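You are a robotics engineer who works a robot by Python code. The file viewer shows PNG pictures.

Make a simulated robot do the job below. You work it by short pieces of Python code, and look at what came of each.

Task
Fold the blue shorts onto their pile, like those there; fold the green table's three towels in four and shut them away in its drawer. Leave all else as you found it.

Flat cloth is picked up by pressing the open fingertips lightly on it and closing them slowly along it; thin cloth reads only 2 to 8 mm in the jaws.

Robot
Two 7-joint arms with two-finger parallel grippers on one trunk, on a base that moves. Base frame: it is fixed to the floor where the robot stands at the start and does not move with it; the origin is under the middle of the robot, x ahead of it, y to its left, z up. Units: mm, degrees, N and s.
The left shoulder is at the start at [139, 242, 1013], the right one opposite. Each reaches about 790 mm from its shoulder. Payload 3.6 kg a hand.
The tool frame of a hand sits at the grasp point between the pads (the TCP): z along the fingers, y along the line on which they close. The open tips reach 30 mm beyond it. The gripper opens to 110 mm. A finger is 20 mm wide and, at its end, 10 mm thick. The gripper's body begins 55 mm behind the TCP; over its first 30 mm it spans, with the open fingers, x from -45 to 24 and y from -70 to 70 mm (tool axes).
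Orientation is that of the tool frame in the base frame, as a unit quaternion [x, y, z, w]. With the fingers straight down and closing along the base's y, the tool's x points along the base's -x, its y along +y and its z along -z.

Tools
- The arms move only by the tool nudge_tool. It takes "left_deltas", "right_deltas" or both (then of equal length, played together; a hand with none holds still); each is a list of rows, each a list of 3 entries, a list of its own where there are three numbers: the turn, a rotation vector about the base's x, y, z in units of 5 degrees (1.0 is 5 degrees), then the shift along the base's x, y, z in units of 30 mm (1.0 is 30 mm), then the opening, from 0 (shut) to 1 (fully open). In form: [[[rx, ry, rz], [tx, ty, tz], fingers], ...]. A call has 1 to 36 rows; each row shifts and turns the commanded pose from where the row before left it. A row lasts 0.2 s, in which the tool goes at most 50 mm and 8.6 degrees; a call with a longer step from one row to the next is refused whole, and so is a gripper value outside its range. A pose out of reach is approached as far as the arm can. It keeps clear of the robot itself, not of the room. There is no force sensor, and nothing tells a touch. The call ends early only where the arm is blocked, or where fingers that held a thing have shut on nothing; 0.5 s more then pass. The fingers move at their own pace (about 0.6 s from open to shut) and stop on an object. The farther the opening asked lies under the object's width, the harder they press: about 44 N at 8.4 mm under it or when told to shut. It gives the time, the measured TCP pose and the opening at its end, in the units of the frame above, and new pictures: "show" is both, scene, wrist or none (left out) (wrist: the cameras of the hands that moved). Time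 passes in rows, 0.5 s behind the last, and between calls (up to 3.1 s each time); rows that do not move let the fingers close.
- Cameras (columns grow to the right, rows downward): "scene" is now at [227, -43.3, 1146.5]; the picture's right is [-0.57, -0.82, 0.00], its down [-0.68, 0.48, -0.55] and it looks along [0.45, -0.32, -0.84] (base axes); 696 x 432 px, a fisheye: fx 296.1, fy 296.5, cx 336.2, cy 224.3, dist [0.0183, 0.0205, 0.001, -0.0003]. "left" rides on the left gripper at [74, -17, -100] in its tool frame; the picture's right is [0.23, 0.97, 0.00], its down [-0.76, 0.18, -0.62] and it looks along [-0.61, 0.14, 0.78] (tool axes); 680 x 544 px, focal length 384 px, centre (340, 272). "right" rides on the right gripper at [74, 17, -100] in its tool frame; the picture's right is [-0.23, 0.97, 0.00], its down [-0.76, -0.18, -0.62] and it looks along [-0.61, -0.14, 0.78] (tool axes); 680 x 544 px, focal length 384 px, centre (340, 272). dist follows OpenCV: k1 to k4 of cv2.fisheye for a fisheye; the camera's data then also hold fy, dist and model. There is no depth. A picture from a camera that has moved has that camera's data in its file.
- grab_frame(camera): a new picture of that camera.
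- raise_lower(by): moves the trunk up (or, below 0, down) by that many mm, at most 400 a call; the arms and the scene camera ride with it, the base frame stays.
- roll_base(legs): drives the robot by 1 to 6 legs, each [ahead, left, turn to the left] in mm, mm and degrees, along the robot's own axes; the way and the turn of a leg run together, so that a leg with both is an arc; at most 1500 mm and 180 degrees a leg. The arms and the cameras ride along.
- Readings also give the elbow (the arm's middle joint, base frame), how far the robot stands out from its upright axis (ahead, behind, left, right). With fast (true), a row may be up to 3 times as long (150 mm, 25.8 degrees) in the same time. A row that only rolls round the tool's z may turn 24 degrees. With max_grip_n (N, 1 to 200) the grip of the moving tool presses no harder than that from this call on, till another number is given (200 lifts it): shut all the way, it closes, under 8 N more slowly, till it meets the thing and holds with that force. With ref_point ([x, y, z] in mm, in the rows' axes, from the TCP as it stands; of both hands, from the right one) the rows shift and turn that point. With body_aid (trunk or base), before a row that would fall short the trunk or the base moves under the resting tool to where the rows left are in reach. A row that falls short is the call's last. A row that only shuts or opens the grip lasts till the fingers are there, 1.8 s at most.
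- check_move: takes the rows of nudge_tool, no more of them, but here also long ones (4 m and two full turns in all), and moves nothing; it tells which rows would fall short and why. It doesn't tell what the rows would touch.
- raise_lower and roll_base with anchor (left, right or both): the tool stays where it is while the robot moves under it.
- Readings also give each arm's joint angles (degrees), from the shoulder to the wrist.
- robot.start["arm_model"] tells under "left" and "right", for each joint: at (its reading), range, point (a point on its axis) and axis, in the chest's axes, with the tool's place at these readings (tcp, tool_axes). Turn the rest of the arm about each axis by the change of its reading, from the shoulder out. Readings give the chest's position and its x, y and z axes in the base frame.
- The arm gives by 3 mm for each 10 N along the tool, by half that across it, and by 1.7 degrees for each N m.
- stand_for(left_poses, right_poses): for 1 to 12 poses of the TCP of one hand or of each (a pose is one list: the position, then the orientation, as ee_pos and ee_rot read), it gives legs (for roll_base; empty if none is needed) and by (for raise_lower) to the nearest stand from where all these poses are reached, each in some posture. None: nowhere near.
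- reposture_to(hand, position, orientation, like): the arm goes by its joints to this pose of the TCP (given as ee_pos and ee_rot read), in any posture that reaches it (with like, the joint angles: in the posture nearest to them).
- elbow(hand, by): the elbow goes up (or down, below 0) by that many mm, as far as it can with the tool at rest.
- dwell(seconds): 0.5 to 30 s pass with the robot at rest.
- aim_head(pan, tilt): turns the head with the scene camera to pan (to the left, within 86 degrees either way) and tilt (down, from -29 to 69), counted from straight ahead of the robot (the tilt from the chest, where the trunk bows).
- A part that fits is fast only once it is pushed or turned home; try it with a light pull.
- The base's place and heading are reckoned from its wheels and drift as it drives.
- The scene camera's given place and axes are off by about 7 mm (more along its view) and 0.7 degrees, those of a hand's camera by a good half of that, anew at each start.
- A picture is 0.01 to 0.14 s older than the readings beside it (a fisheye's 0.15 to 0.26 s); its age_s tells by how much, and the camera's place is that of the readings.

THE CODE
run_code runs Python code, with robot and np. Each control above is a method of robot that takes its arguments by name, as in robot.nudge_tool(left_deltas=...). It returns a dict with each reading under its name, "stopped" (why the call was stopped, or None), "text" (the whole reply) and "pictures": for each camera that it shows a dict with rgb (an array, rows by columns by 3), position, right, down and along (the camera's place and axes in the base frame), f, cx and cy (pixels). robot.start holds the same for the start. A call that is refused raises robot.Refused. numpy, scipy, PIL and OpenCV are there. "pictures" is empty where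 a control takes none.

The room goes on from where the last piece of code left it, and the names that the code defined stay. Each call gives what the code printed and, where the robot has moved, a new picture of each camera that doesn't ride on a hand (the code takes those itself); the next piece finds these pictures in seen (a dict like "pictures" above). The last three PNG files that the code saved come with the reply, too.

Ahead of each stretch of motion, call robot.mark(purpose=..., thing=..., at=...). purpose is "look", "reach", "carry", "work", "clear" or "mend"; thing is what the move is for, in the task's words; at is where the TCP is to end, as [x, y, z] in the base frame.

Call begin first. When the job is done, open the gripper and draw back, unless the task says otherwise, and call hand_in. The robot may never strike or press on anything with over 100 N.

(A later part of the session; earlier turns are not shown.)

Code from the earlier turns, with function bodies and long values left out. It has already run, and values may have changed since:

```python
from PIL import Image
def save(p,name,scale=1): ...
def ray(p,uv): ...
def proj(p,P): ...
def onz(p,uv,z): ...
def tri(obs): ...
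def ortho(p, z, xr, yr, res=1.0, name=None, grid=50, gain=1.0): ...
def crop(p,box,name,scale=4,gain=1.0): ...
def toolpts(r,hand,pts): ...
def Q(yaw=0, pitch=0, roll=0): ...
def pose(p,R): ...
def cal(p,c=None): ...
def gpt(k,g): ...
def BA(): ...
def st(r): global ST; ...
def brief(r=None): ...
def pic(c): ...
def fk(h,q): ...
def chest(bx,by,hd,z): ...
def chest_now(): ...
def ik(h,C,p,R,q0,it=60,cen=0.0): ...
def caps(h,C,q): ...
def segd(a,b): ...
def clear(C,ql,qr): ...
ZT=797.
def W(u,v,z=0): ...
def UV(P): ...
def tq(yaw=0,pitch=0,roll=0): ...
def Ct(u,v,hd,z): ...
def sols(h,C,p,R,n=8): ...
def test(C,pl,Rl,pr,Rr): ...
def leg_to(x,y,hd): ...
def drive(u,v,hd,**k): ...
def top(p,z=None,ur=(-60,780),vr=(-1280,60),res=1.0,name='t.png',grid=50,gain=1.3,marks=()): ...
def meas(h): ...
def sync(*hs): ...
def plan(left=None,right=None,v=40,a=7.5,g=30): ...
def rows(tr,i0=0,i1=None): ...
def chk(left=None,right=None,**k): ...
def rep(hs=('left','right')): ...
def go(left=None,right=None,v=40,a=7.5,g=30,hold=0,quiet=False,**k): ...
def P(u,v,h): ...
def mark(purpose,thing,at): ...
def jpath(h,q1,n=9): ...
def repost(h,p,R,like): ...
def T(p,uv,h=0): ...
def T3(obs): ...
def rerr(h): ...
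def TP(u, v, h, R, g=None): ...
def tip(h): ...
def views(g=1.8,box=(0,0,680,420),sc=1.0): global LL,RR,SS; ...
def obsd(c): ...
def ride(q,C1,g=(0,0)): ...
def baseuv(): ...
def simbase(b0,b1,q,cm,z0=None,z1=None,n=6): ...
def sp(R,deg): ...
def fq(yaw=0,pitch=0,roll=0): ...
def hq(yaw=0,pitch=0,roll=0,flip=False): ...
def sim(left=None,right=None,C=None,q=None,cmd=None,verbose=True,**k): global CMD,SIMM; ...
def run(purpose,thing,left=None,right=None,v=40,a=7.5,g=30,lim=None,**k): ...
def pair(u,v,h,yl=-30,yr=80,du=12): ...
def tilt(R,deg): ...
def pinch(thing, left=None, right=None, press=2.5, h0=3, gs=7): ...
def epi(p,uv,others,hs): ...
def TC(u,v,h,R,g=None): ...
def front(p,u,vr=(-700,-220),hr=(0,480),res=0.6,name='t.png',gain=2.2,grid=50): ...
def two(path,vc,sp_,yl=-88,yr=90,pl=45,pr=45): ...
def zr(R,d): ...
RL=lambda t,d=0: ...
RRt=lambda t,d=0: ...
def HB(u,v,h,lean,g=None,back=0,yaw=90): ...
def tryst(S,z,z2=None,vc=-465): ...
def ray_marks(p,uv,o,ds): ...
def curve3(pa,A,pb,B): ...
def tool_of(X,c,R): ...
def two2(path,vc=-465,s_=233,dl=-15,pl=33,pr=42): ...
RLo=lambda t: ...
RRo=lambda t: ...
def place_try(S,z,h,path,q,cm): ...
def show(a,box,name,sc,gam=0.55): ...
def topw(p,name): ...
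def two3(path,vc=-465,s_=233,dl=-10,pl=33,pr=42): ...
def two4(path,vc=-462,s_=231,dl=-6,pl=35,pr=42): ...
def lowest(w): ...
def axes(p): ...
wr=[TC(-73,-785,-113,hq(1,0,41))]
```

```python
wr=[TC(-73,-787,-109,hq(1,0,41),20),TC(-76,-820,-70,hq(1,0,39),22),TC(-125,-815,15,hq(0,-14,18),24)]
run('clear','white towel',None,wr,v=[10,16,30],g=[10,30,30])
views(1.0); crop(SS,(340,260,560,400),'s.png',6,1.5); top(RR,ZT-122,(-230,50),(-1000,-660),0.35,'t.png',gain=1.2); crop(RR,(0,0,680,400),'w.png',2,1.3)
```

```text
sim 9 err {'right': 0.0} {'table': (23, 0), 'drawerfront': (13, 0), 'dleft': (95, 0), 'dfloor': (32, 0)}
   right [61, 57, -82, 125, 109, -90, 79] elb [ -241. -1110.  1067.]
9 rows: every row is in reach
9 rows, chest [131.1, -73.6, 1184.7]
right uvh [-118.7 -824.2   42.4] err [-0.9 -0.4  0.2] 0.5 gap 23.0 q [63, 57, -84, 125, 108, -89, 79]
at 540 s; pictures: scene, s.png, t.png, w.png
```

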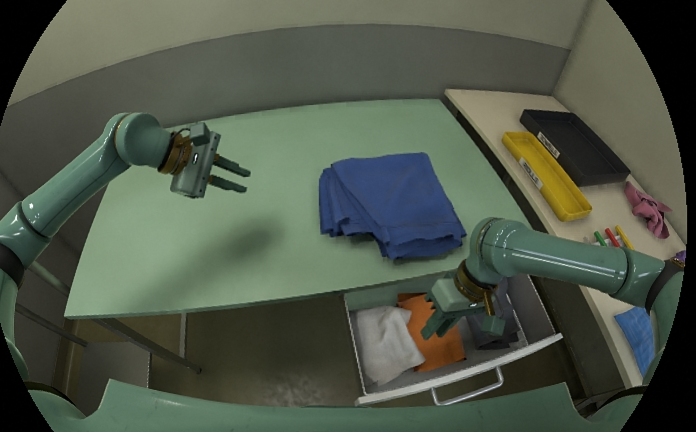

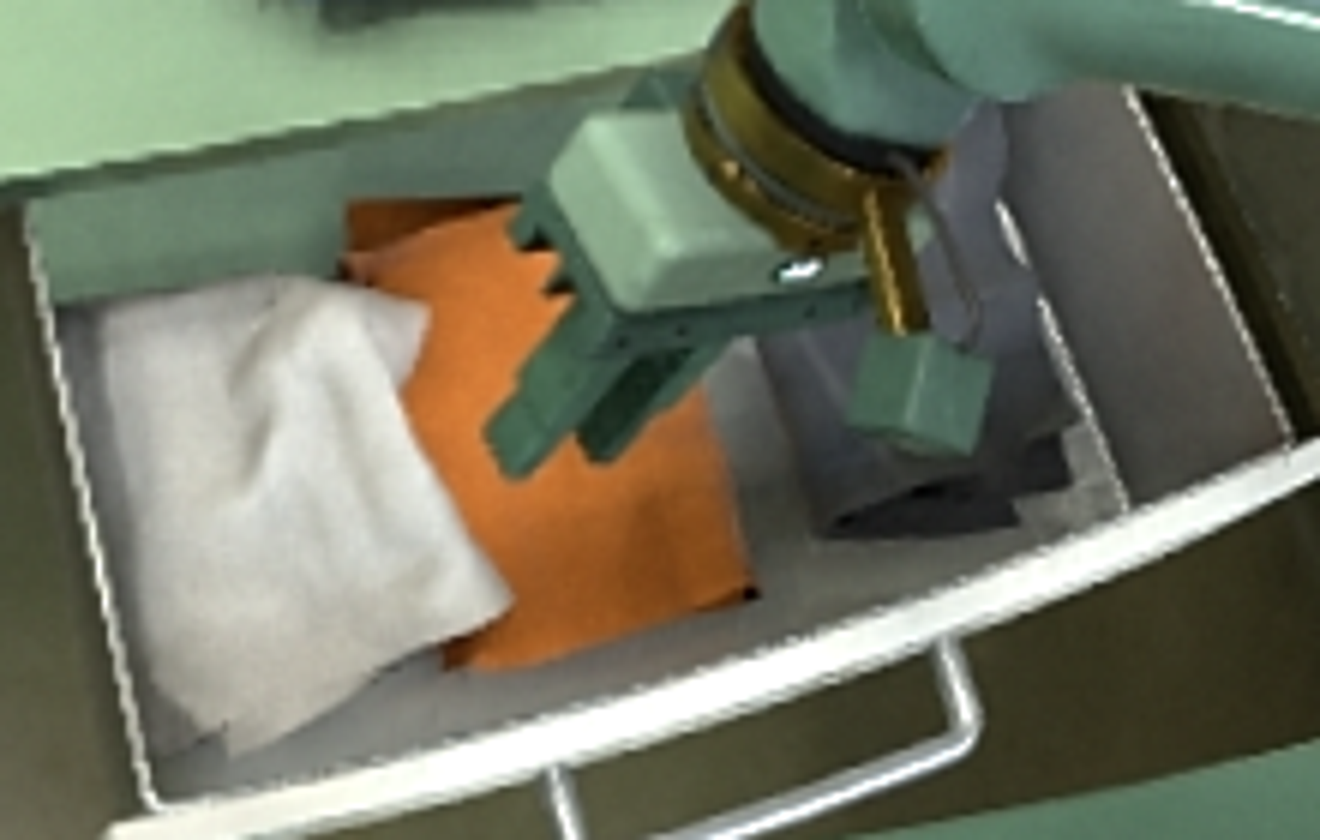

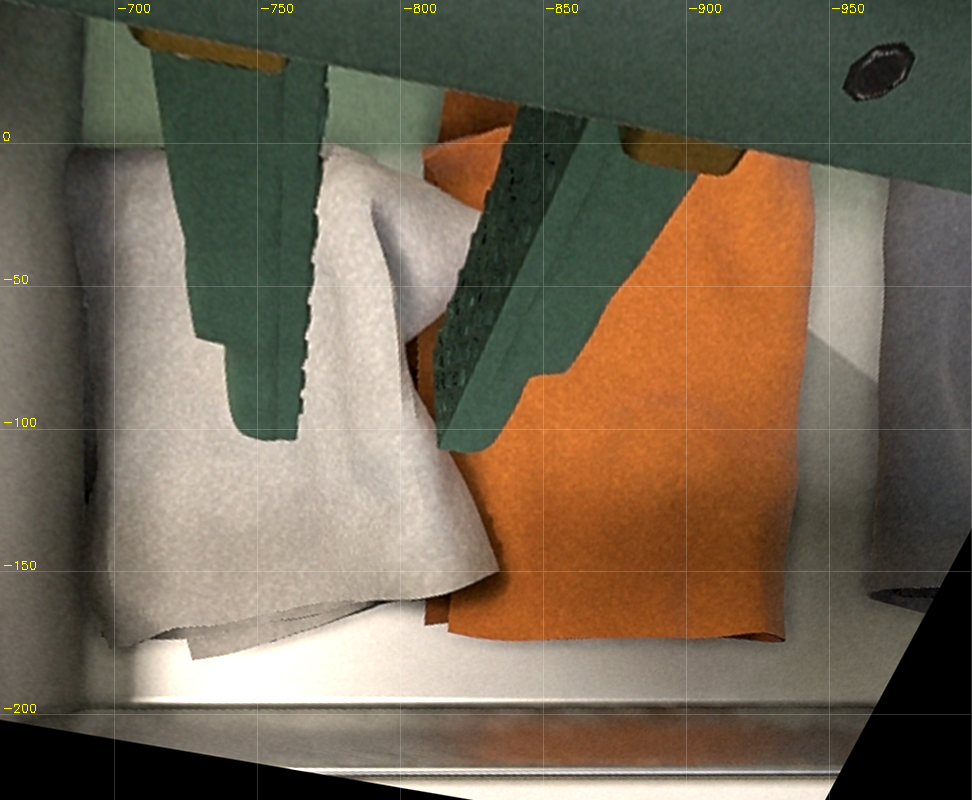

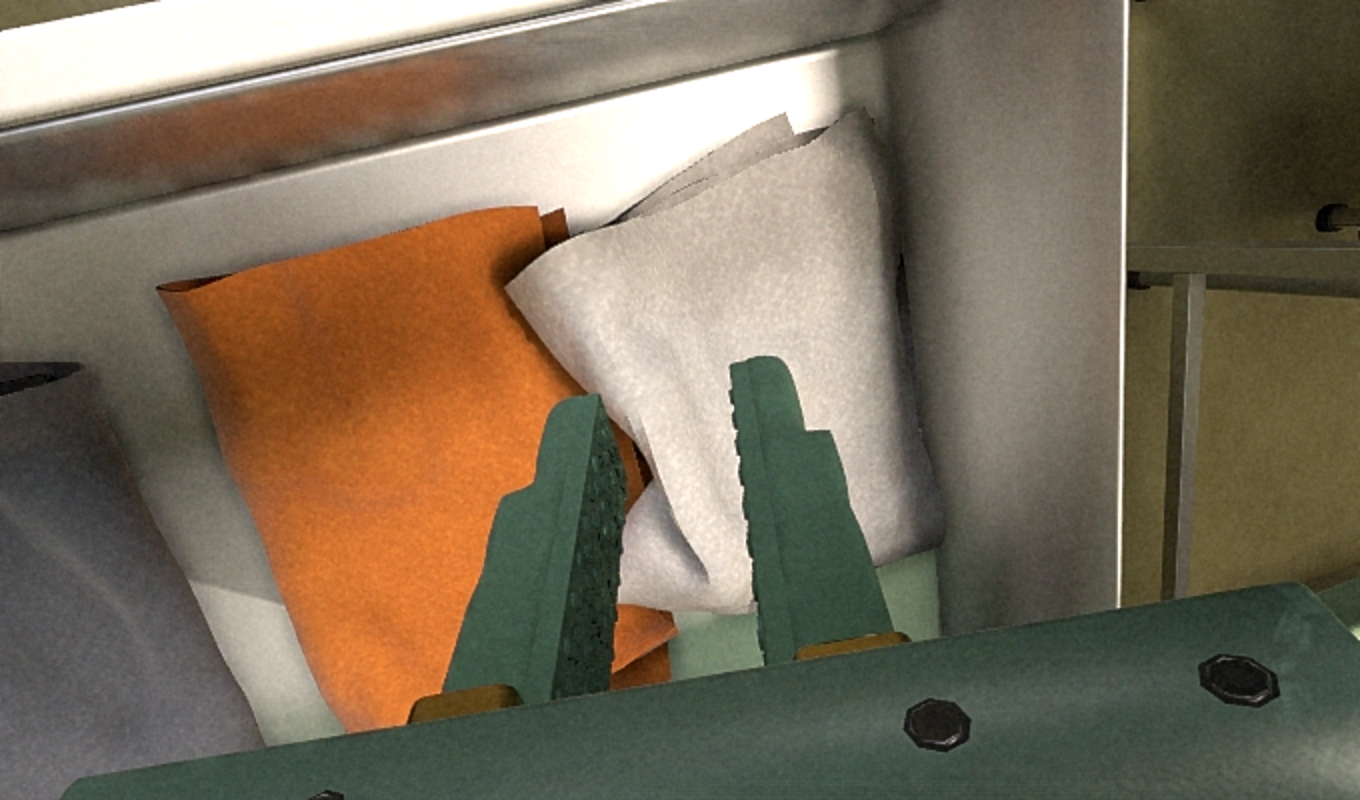

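```python
print(T3([(SS,(425.8,360.3)),(RR,(253,143.5))]),T3([(SS,(378,386)),(RR,(393,57))]),T3([(SS,(397,309)),(RR,(353,290))]))
Rt4=hq(0,-12,0)
run('mend','orange towel',None,[TP(-88,-868,-75,Rt4,24),TP(-86,-872,-114,Rt4,24),TP(-86,-872,-133,Rt4,24)],v=[30,18,8])
print(tip('right'))
run('mend','orange towel',None,[TP(-86,-898,-133,Rt4,24)],v=7)
print(tip('right'))
run('clear','orange towel',None,[TP(-86,-898,-108,Rt4,24),TP(-92,-880,-60,Rt4,24)],v=[12,20])
views(1.0); crop(SS,(340,260,560,400),'s.png',6,1.5); top(SS,ZT-122,(-230,50),(-1000,-660),0.35,'t.png',gain=1.4); crop(RR,(0,0,680,400),'w.png',2,1.3)
```

```text
(array([-152.7, -834.7, -116.1]), [2.9, 2.9]) (array([-183. , -721.3, -137.1]), [1.8, 1.8]) (array([ -30.5, -796.2,  -98.1]), [3.3, 3.3])
sim 9 err {'right': 0.0} {'table': (8, 9), 'drawerfront': (41, 9), 'dleft': (109, 9), 'dfloor': (17, 9)}
   right [53, 44, -88, 98, 87, -90, 75] elb [ -217. -1063.  1008.]
9 rows: every row is in reach
9 rows, chest [131.1, -73.4, 1184.8]
right uvh [ -79.9 -871.5 -102.4] err [-0.   0.5 -0.2] 0.2 gap 23.0 q [55, 44, -90, 99, 88, -88, 76]
[ -86.  -871.5 -133.2]
sim 4 err {'right': 0.0} {'table': (8, 0), 'drawerfront': (41, 0), 'dleft': (109, 0), 'dfloor': (17, 0)}
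   right [53, 47, -87, 98, 88, -88, 71] elb [ -226. -1074.  1016.]
4 rows: every row is in reach
4 rows, chest [131.1, -73.5, 1184.8]
right uvh [ -80.3 -897.4 -101.8] err [-0.4  0.6  0.4] 0.3 gap 23.0 q [55, 47, -89, 98, 88, -87, 71]
[ -86.3 -897.5 -132.6]
sim 5 err {'right': 0.0} {'table': (8, 0), 'drawerfront': (41, 0), 'dfloor': (17, 0)}
   right [60, 51, -88, 112, 96, -98, 83] elb [ -221. -1091.  1047.]
5 rows: every row is in reach
5 rows, chest [131.2, -73.3, 1184.8]
right uvh [ -86.3 -879.7  -28.6] err [-0.4  0.3  0.6] 0.2 gap 23.0 q [62, 51, -90, 112, 96, -97, 83]
at 545 s; pictures: scene, s.png, t.png, w.png
```

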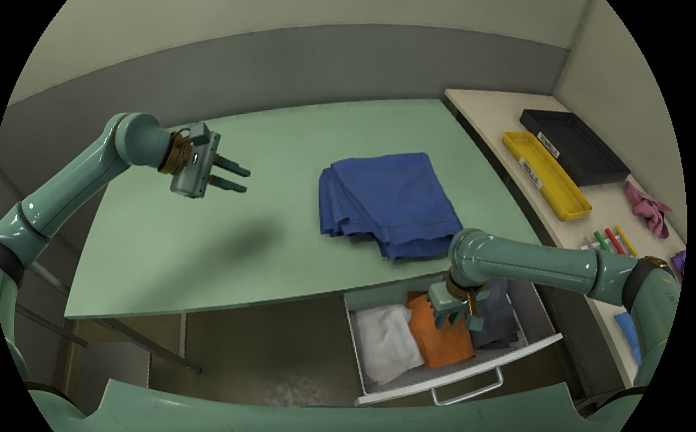

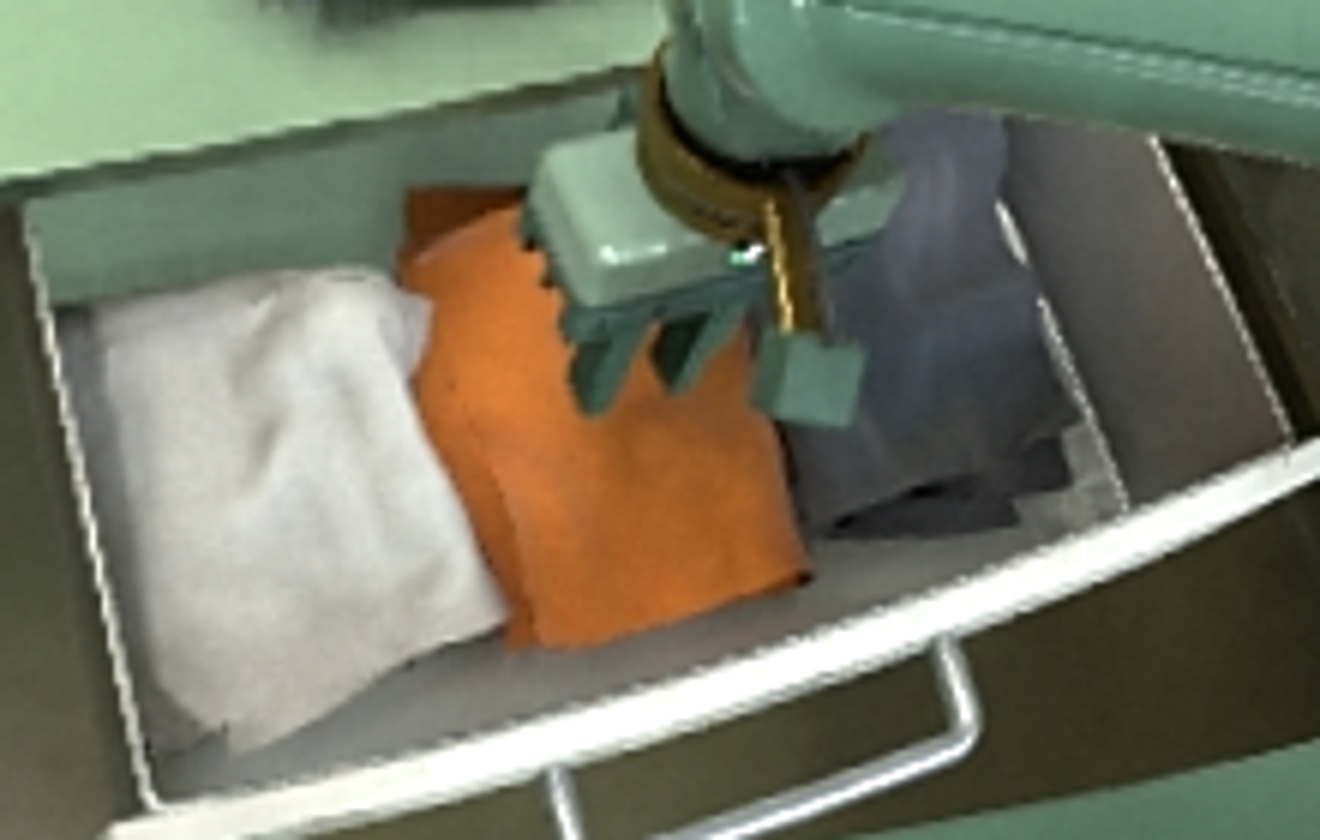

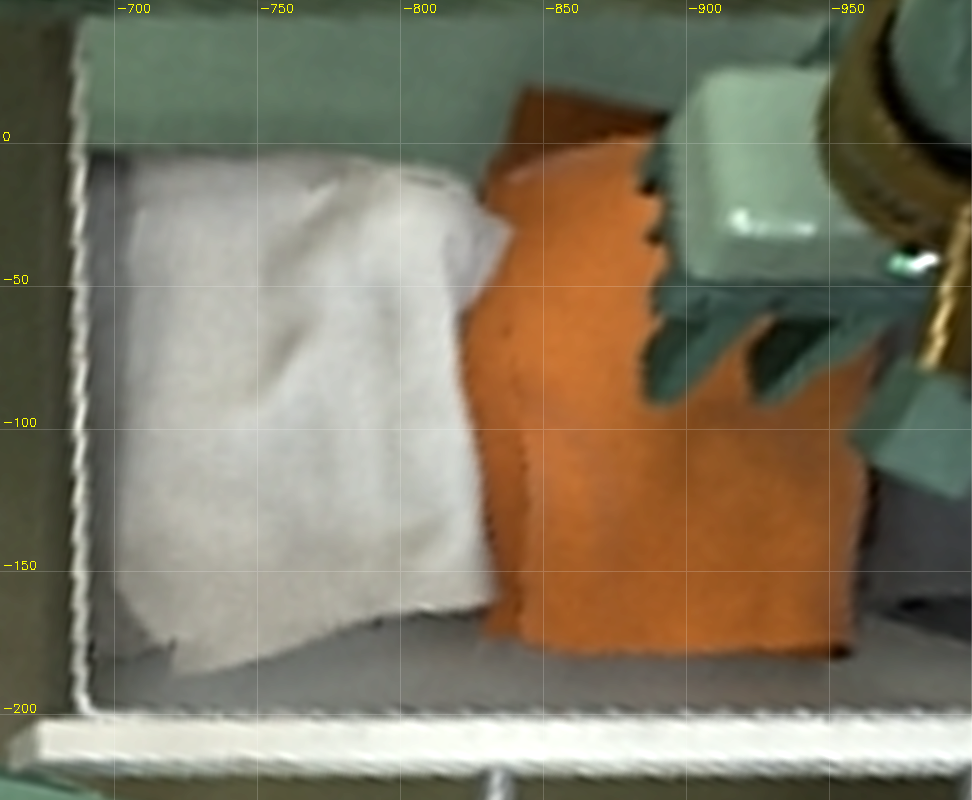

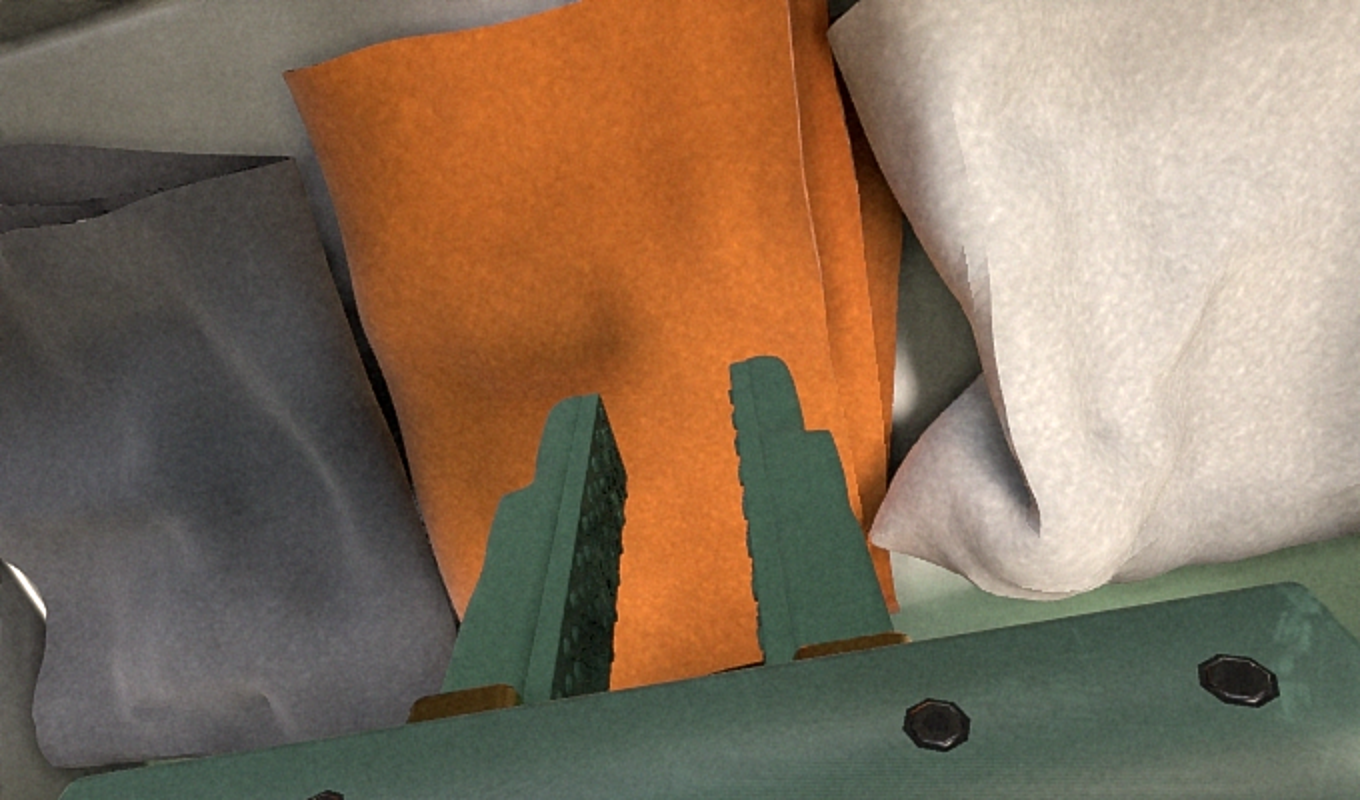

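```python
S2=dict(SS); S2['rgb']=np.mean([np.asarray(pic('scene')['rgb']).astype(float) for i in range(6)],0).round().astype(np.uint8)
R2=dict(RR); R2['rgb']=np.mean([np.asarray(pic('right')['rgb']).astype(float) for i in range(4)],0).round().astype(np.uint8)
print('kink',T3([(SS,(412,309.5)),(RR,(435,270))]),'near',T3([(SS,(425,363)),(RR,(414,16))]))
ims=[]
for h in (-125,-110,-95):
    row=[]
    for p in (S2,R2):
        top(p,ZT+h,(-120,20),(-860,-720),0.33,'tmp.png',grid=20,gain=1.25 if p is S2 else 1.1); row.append(np.asarray(Image.open('tmp.png')))
    ims.append(np.concatenate(row,0))
crop(S2,(345,295,435,395),'s.png',10,1.4); crop(R2,(380,100,680,330),'w.png',4,1.2)
Image.fromarray(np.concatenate(ims,1)).save('t.png'); print(UV(cal(RR)['position'])-[0,0,ZT],UV(cal(SS)['position'])-[0,0,ZT])
```

```text
kink (array([ -28.2, -839.6, -120. ]), [0.6, 0.6]) near (array([-156.8, -834.4, -128.7]), [3.0, 3.0])
[-134.8358458  -862.32543654   82.15567559] [-239.77317214 -615.59702576  534.90399422]
at 545 s; pictures: s.png, w.png, t.png
```

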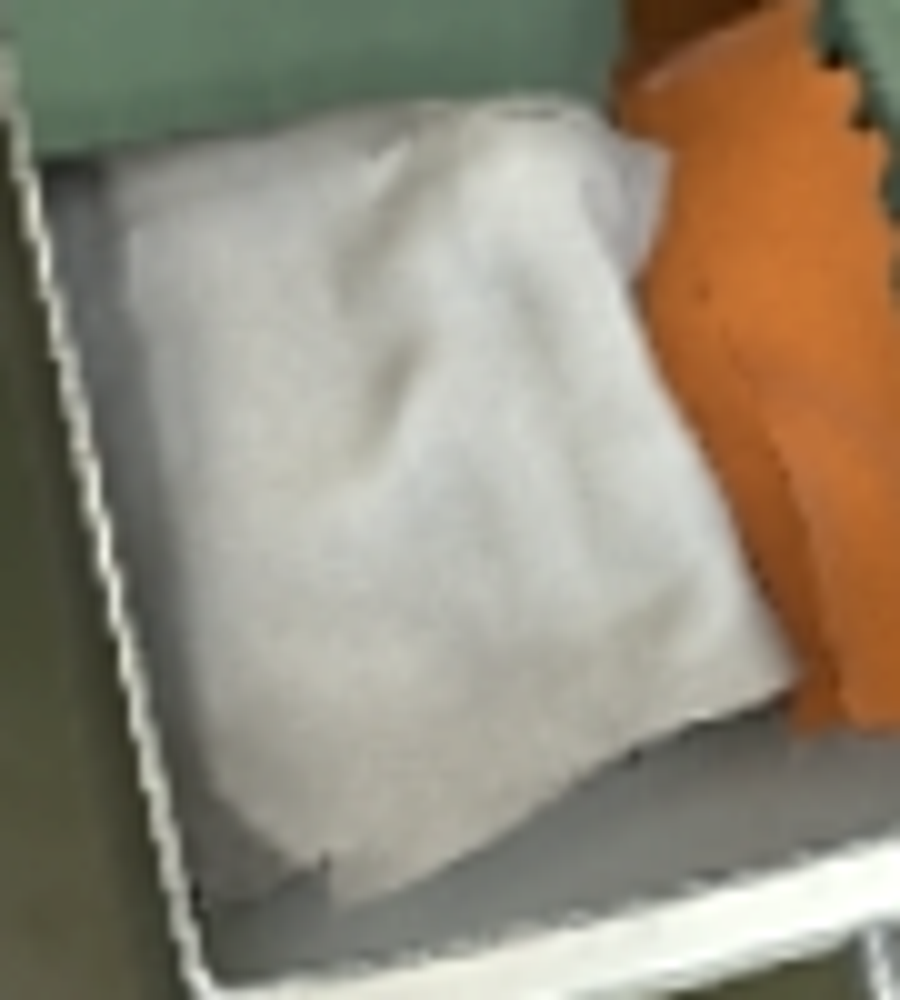

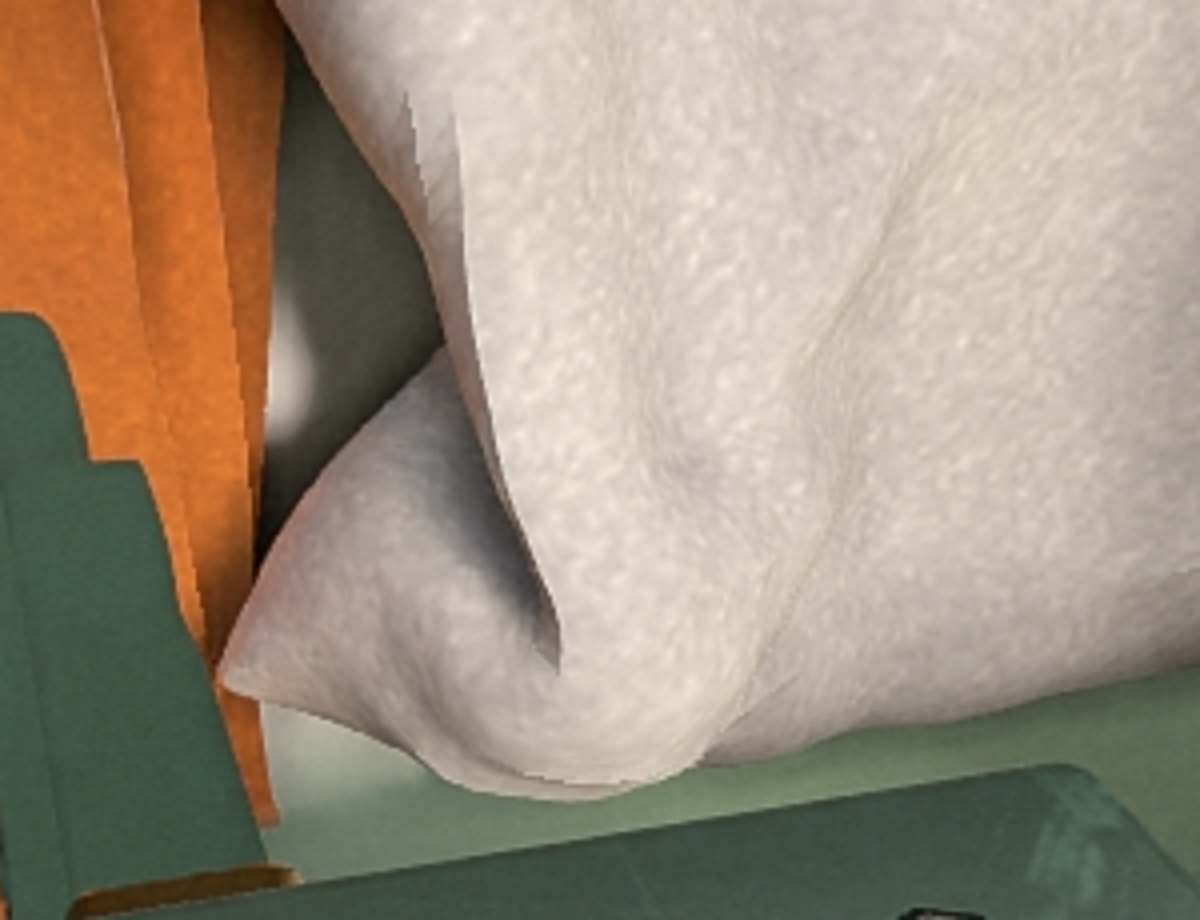

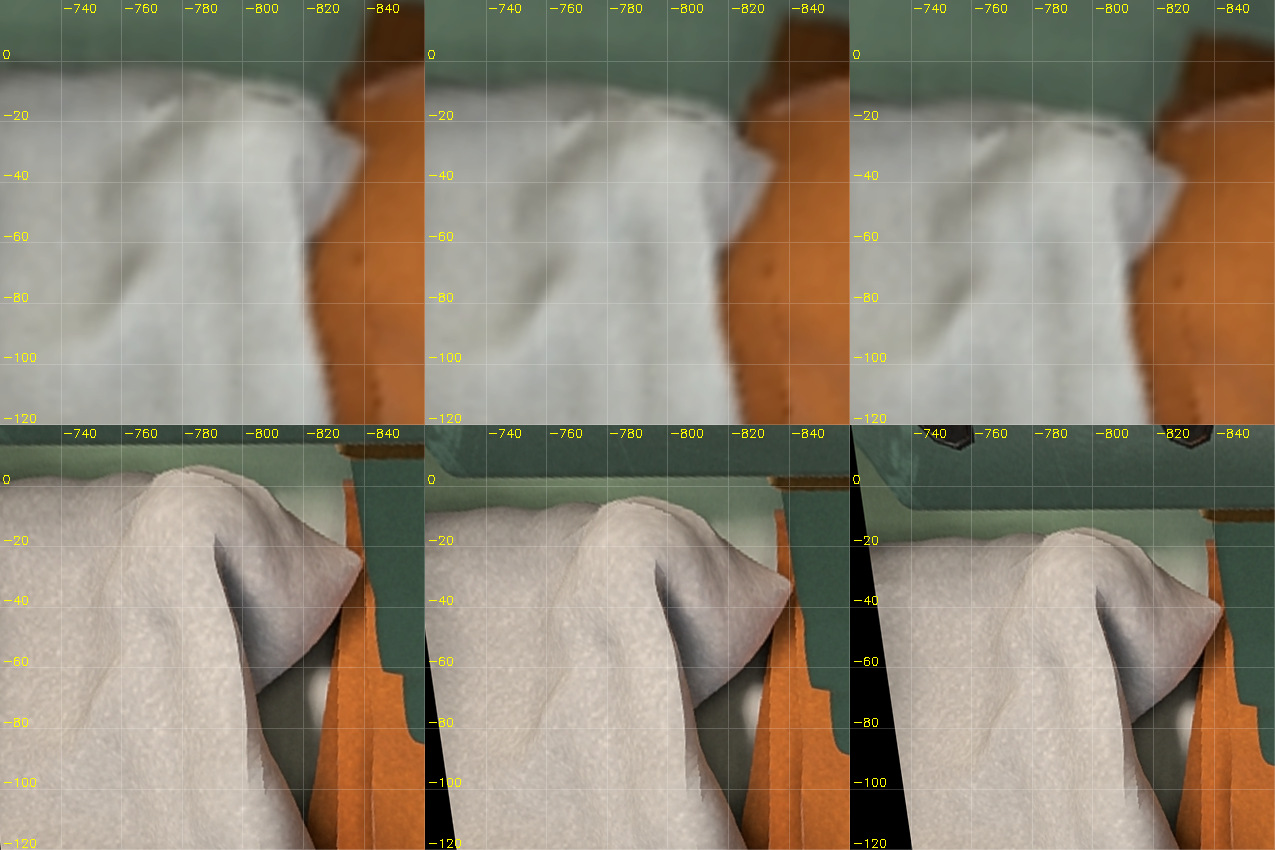

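```python
Rk=hq(0,22,20)
wr=[TP(-45,-866,-92,Rk,0),TP(-35,-858,-120,Rk,0),TP(-30,-818,-123,Rk,0),TP(-34,-832,-108,Rk,0),TP(-48,-838,-70,Rk,0)]
sim(None,wr,v=[18,10,9,10,16])
# where the hand camera and body come
w=wr[2]; print([(UV(w[0]+w[1].apply(x))-[0,0,ZT]).round() for x in ([74,17,-100],[-45,70,-55],[-45,-70,-55],[-45,70,-90],[-45,-70,-110])])
```

```text
sim 18 err {'right': 0.0} {'table': (25, 13), 'drawerfront': (-1, 7), 'dleft': (93, 13), 'dfloor': (27, 12)}
   right [36, 60, -73, 120, 49, -52, 75] elb [ -309. -1110.  1026.]
[array([-147., -834.,  -27.]), array([ -20., -785.,   -6.]), array([ -20., -916.,  -54.]), array([ -33., -796.,   24.]), array([ -41., -934.,   -6.])]
at 545 s; pictures: none, as the robot has not moved
```

```python
Rk=hq(0,18,12)
wr=[TP(-45,-864,-92,Rk,0),TP(-35,-857,-121,Rk,0),TP(-31,-816,-125,Rk,0),TP(-35,-830,-108,Rk,0),TP(-55,-836,-70,Rk,0)]
w=wr[2]; print([(UV(w[0]+w[1].apply(x))-[0,0,ZT]).round() for x in ([74,17,-100],[-45,70,-55],[-45,-70,-55],[-45,70,-90],[-45,-70,-110])])
run('work','white towel',None,wr,v=[18,10,9,10,16],a=8.2)
views(1.0); crop(SS,(340,260,560,400),'s.png',6,1.5); top(SS,ZT-122,(-230,50),(-1000,-660),0.35,'t.png',gain=1.4); crop(RR,(0,0,680,400),'w.png',2,1.3)
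```

```text
[array([-141., -820.,  -21.]), array([ -14., -767.,  -15.]), array([ -14., -904.,  -45.]), array([ -25., -774.,   17.]), array([ -31., -915.,    7.])]
sim 17 err {'right': 0.0} {'table': (19, 12), 'drawerfront': (9, 6), 'dleft': (75, 12), 'dfloor': (26, 12)}
   right [41, 56, -76, 122, 52, -68, 82] elb [ -288. -1101.  1020.]
17 rows: every row is in reach
17 rows, chest [130.8, -73.5, 1185.5]
right uvh [ -65.  -841.9  -39.2] err [-0.9 -0.1  0.5] 0.2 gap 0.0 q [44, 57, -81, 122, 51, -66, 84]
at 549 s; pictures: scene, s.png, t.png, w.png
```

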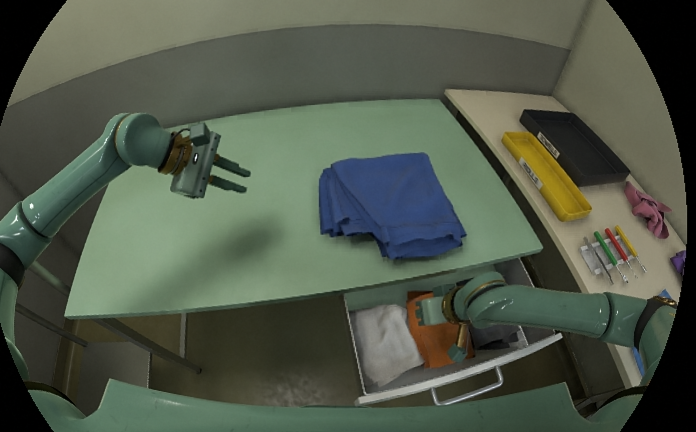

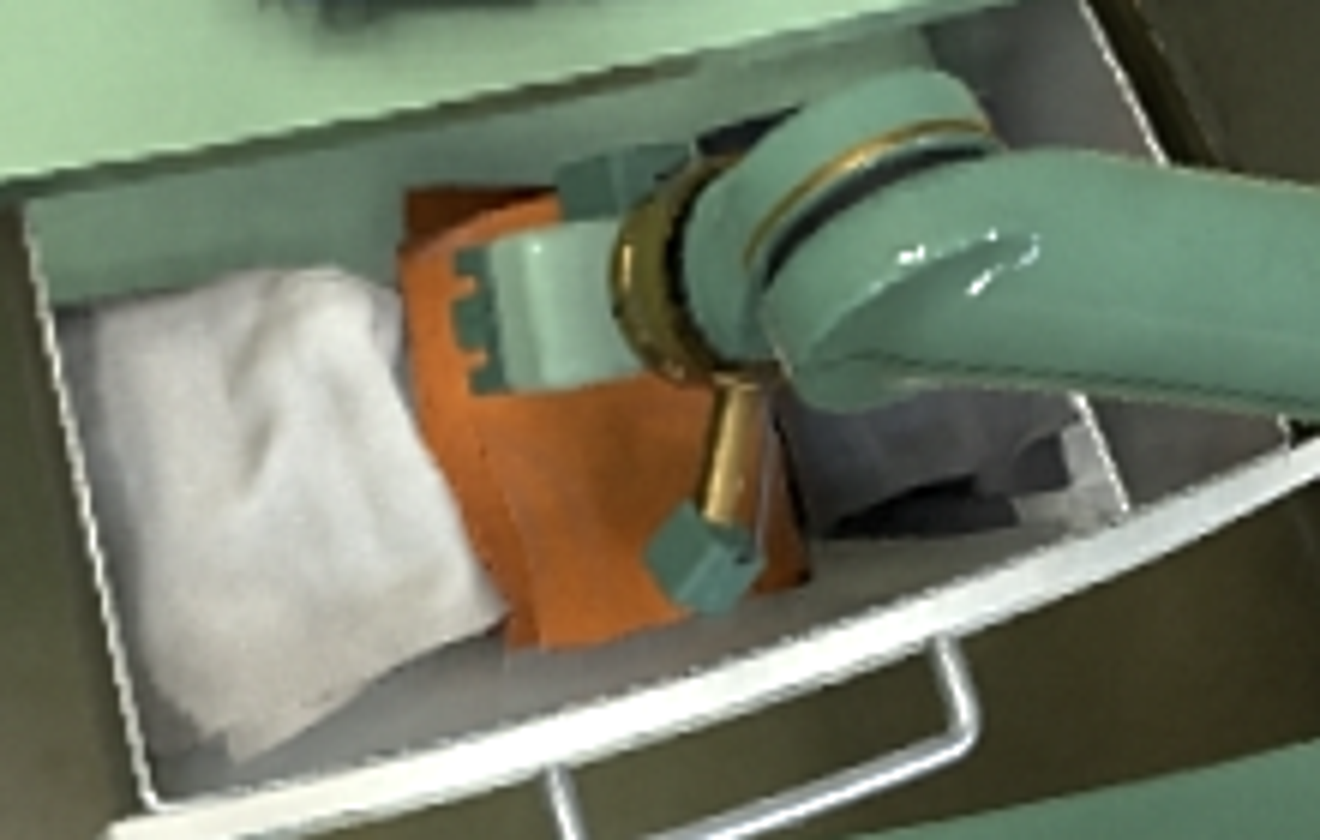

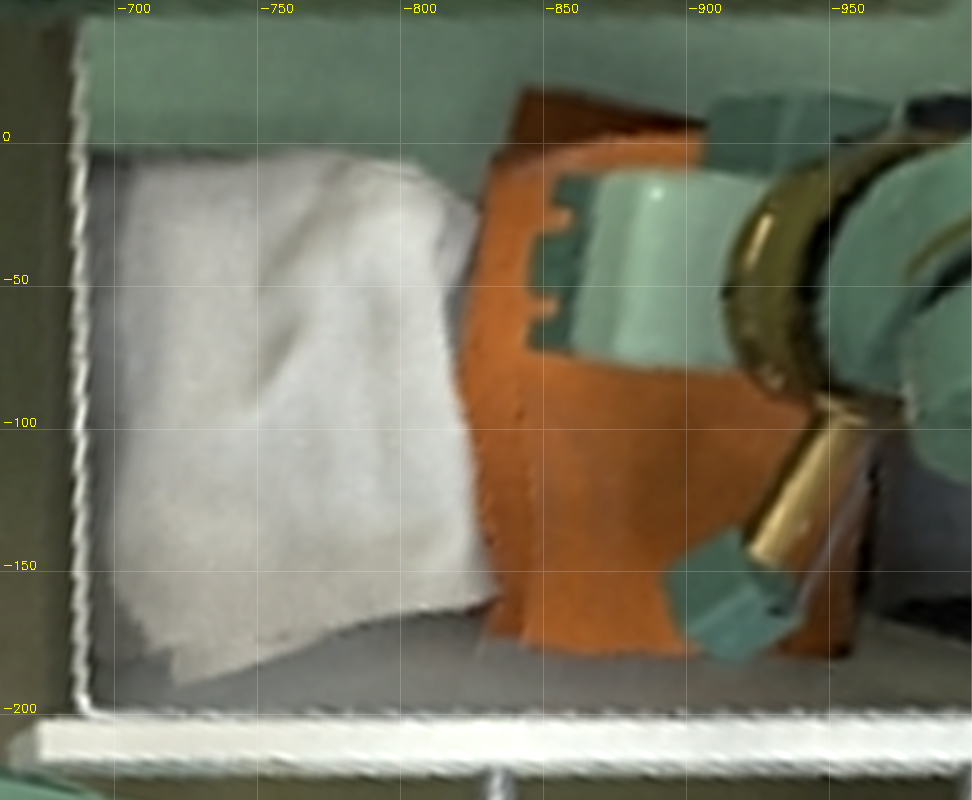

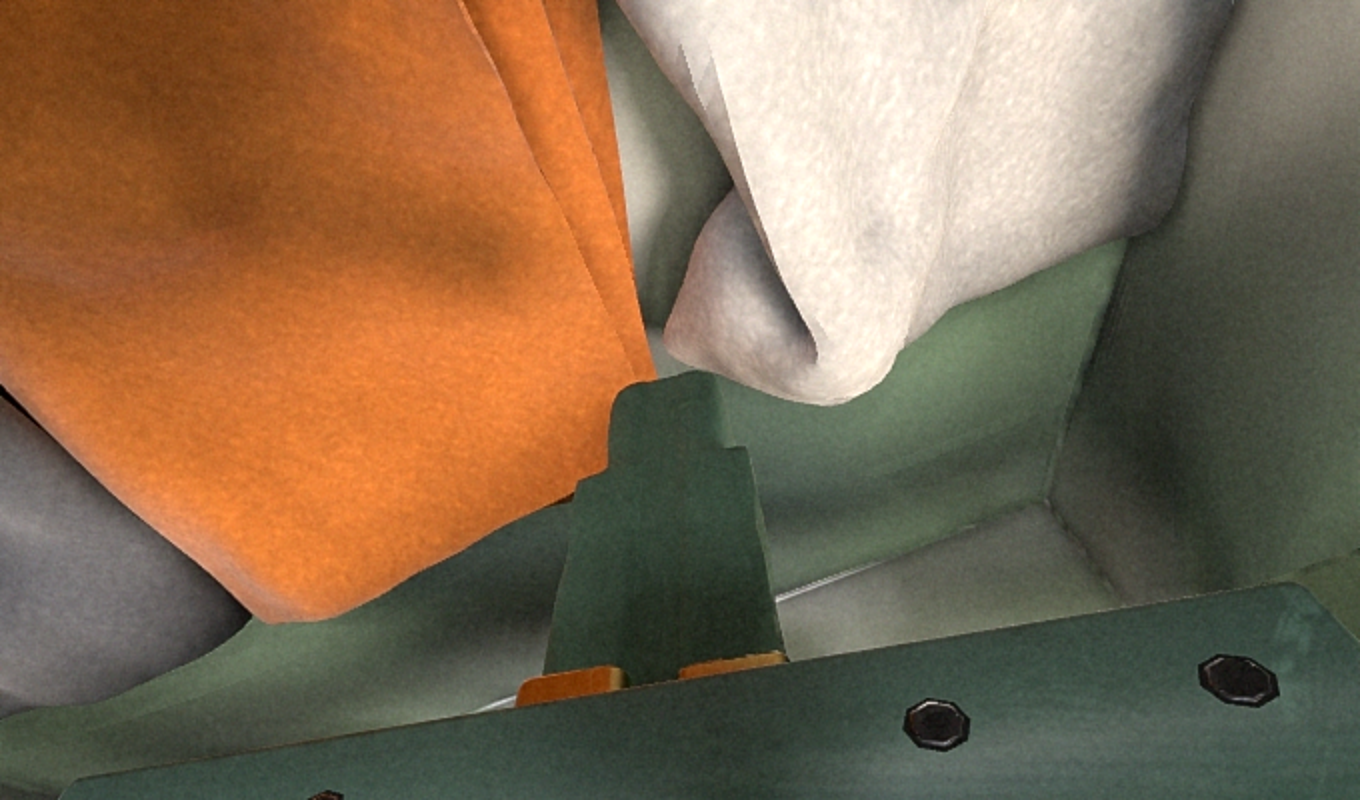

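```python
for a,b in (((520,266),(408,181)),((482,124),(340,22)),((435,270),(332,171))): print(T3([(R2,a),(RR,b)]))
Rk=hq(0,17,8)
wr=[TP(-44,-786,-72,Rk,0),TP(-38,-792,-108,Rk,0),TP(-35,-802,-131,Rk,0)]
run('work','white towel',None,wr,v=[18,10,7])
print(tip('right')); R1=pic('right'); S1=pic('scene')
crop(S1,(340,260,560,400),'s.png',6,1.5); crop(R1,(0,0,680,400),'w.png',2,1.3)
```

```text
(array([ -40.8, -803.6,  -83.3]), [1.4, 1.4])
(array([-106.5, -815.8,  -92.2]), [0.1, 0.1])
(array([ -20.5, -833.9, -131.2]), [4.7, 4.7])
sim 11 err {'right': 0.0} {'table': (21, 11), 'drawerfront': (11, 11), 'dleft': (46, 7), 'dfloor': (19, 11)}
   right [40, 43, -80, 108, 47, -70, 84] elb [ -256. -1054.   975.]
11 rows: every row is in reach
11 rows, chest [130.9, -73.4, 1184.8]
right uvh [ -44.6 -805.1  -99.6] err [-0.9  0.8  0.7] 0.3 gap 0.0 q [43, 44, -84, 109, 46, -69, 86]
[ -35.8 -801.1 -130.2]
at 551 s; pictures: scene, s.png, w.png
```

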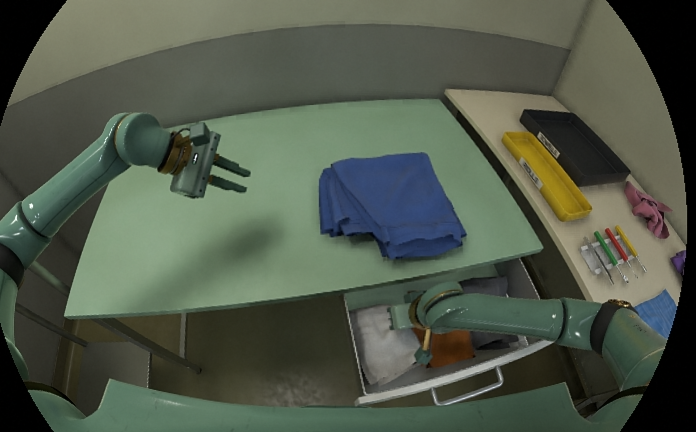

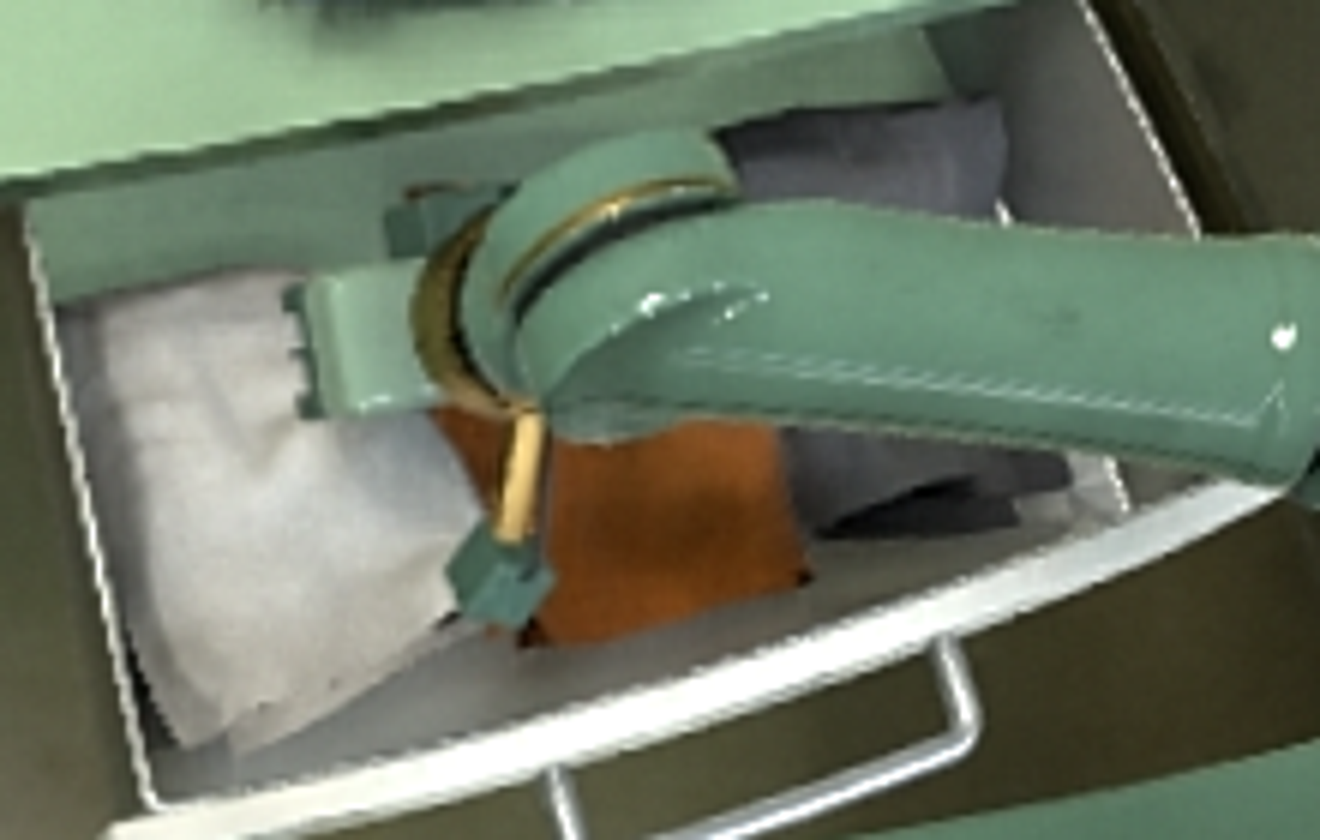

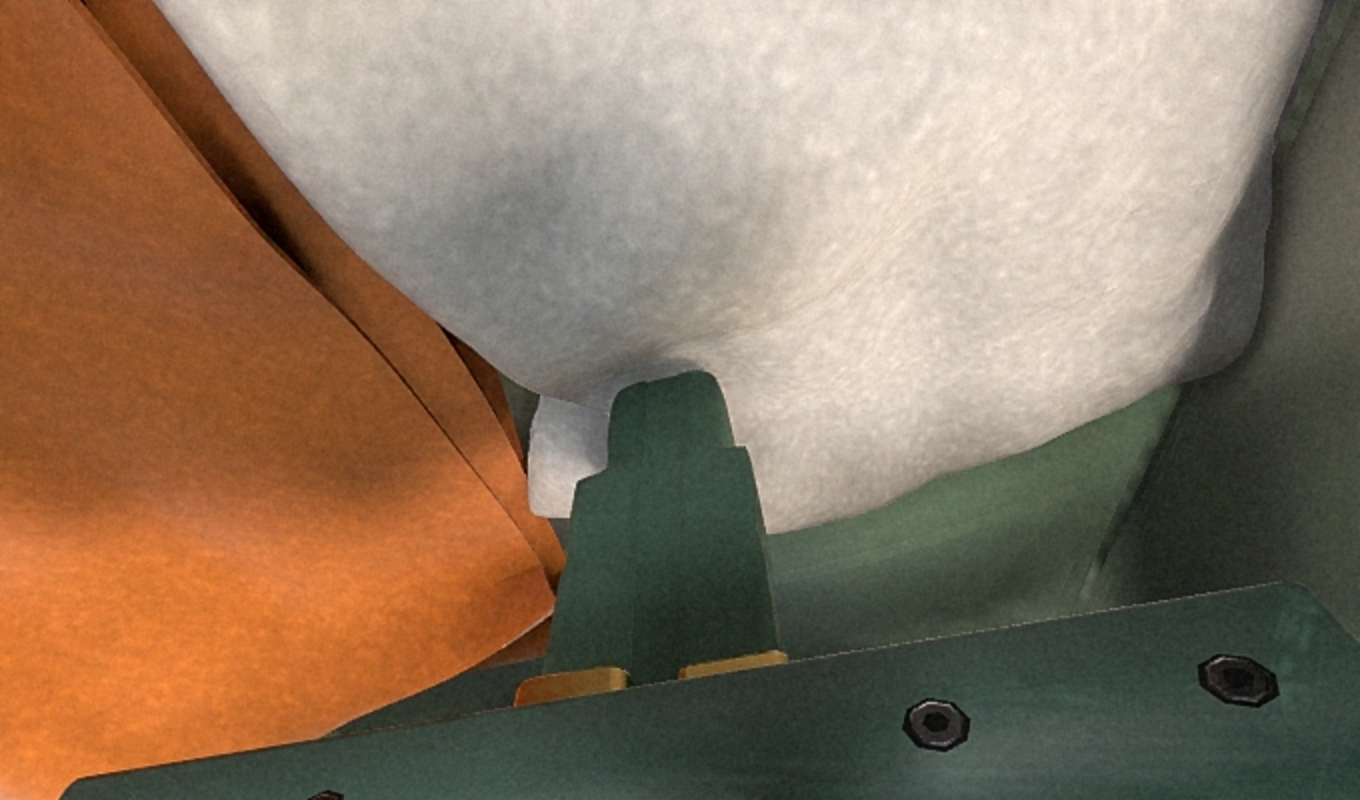

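```python
wr=[TP(-30,-812,-132,Rk,0),TP(-36,-816,-105,Rk,0),TP(-90,-806,-62,hq(0,0,8),0)]
run('work','white towel',None,wr,v=[6,12,20])
views(1.0); crop(SS,(340,260,560,400),'s.png',6,1.5); top(SS,ZT-122,(-230,50),(-1000,-660),0.35,'t.png',gain=1.4); crop(RR,(0,0,680,400),'w.png',2,1.3)
```

```text
sim 8 err {'right': 0.0} {'table': (16, 2), 'drawerfront': (11, 0), 'dleft': (53, 0), 'dfloor': (19, 2)}
   right [51, 48, -83, 120, 78, -88, 88] elb [ -237. -1078.  1015.]
8 rows: every row is in reach
8 rows, chest [131.2, -73.4, 1184.7]
right uvh [ -90.4 -809.4  -32.8] err [-0.4  0.7 -0. ] 0.1 gap 0.0 q [54, 48, -86, 120, 78, -87, 89]
at 553 s; pictures: scene, s.png, t.png, w.png
```

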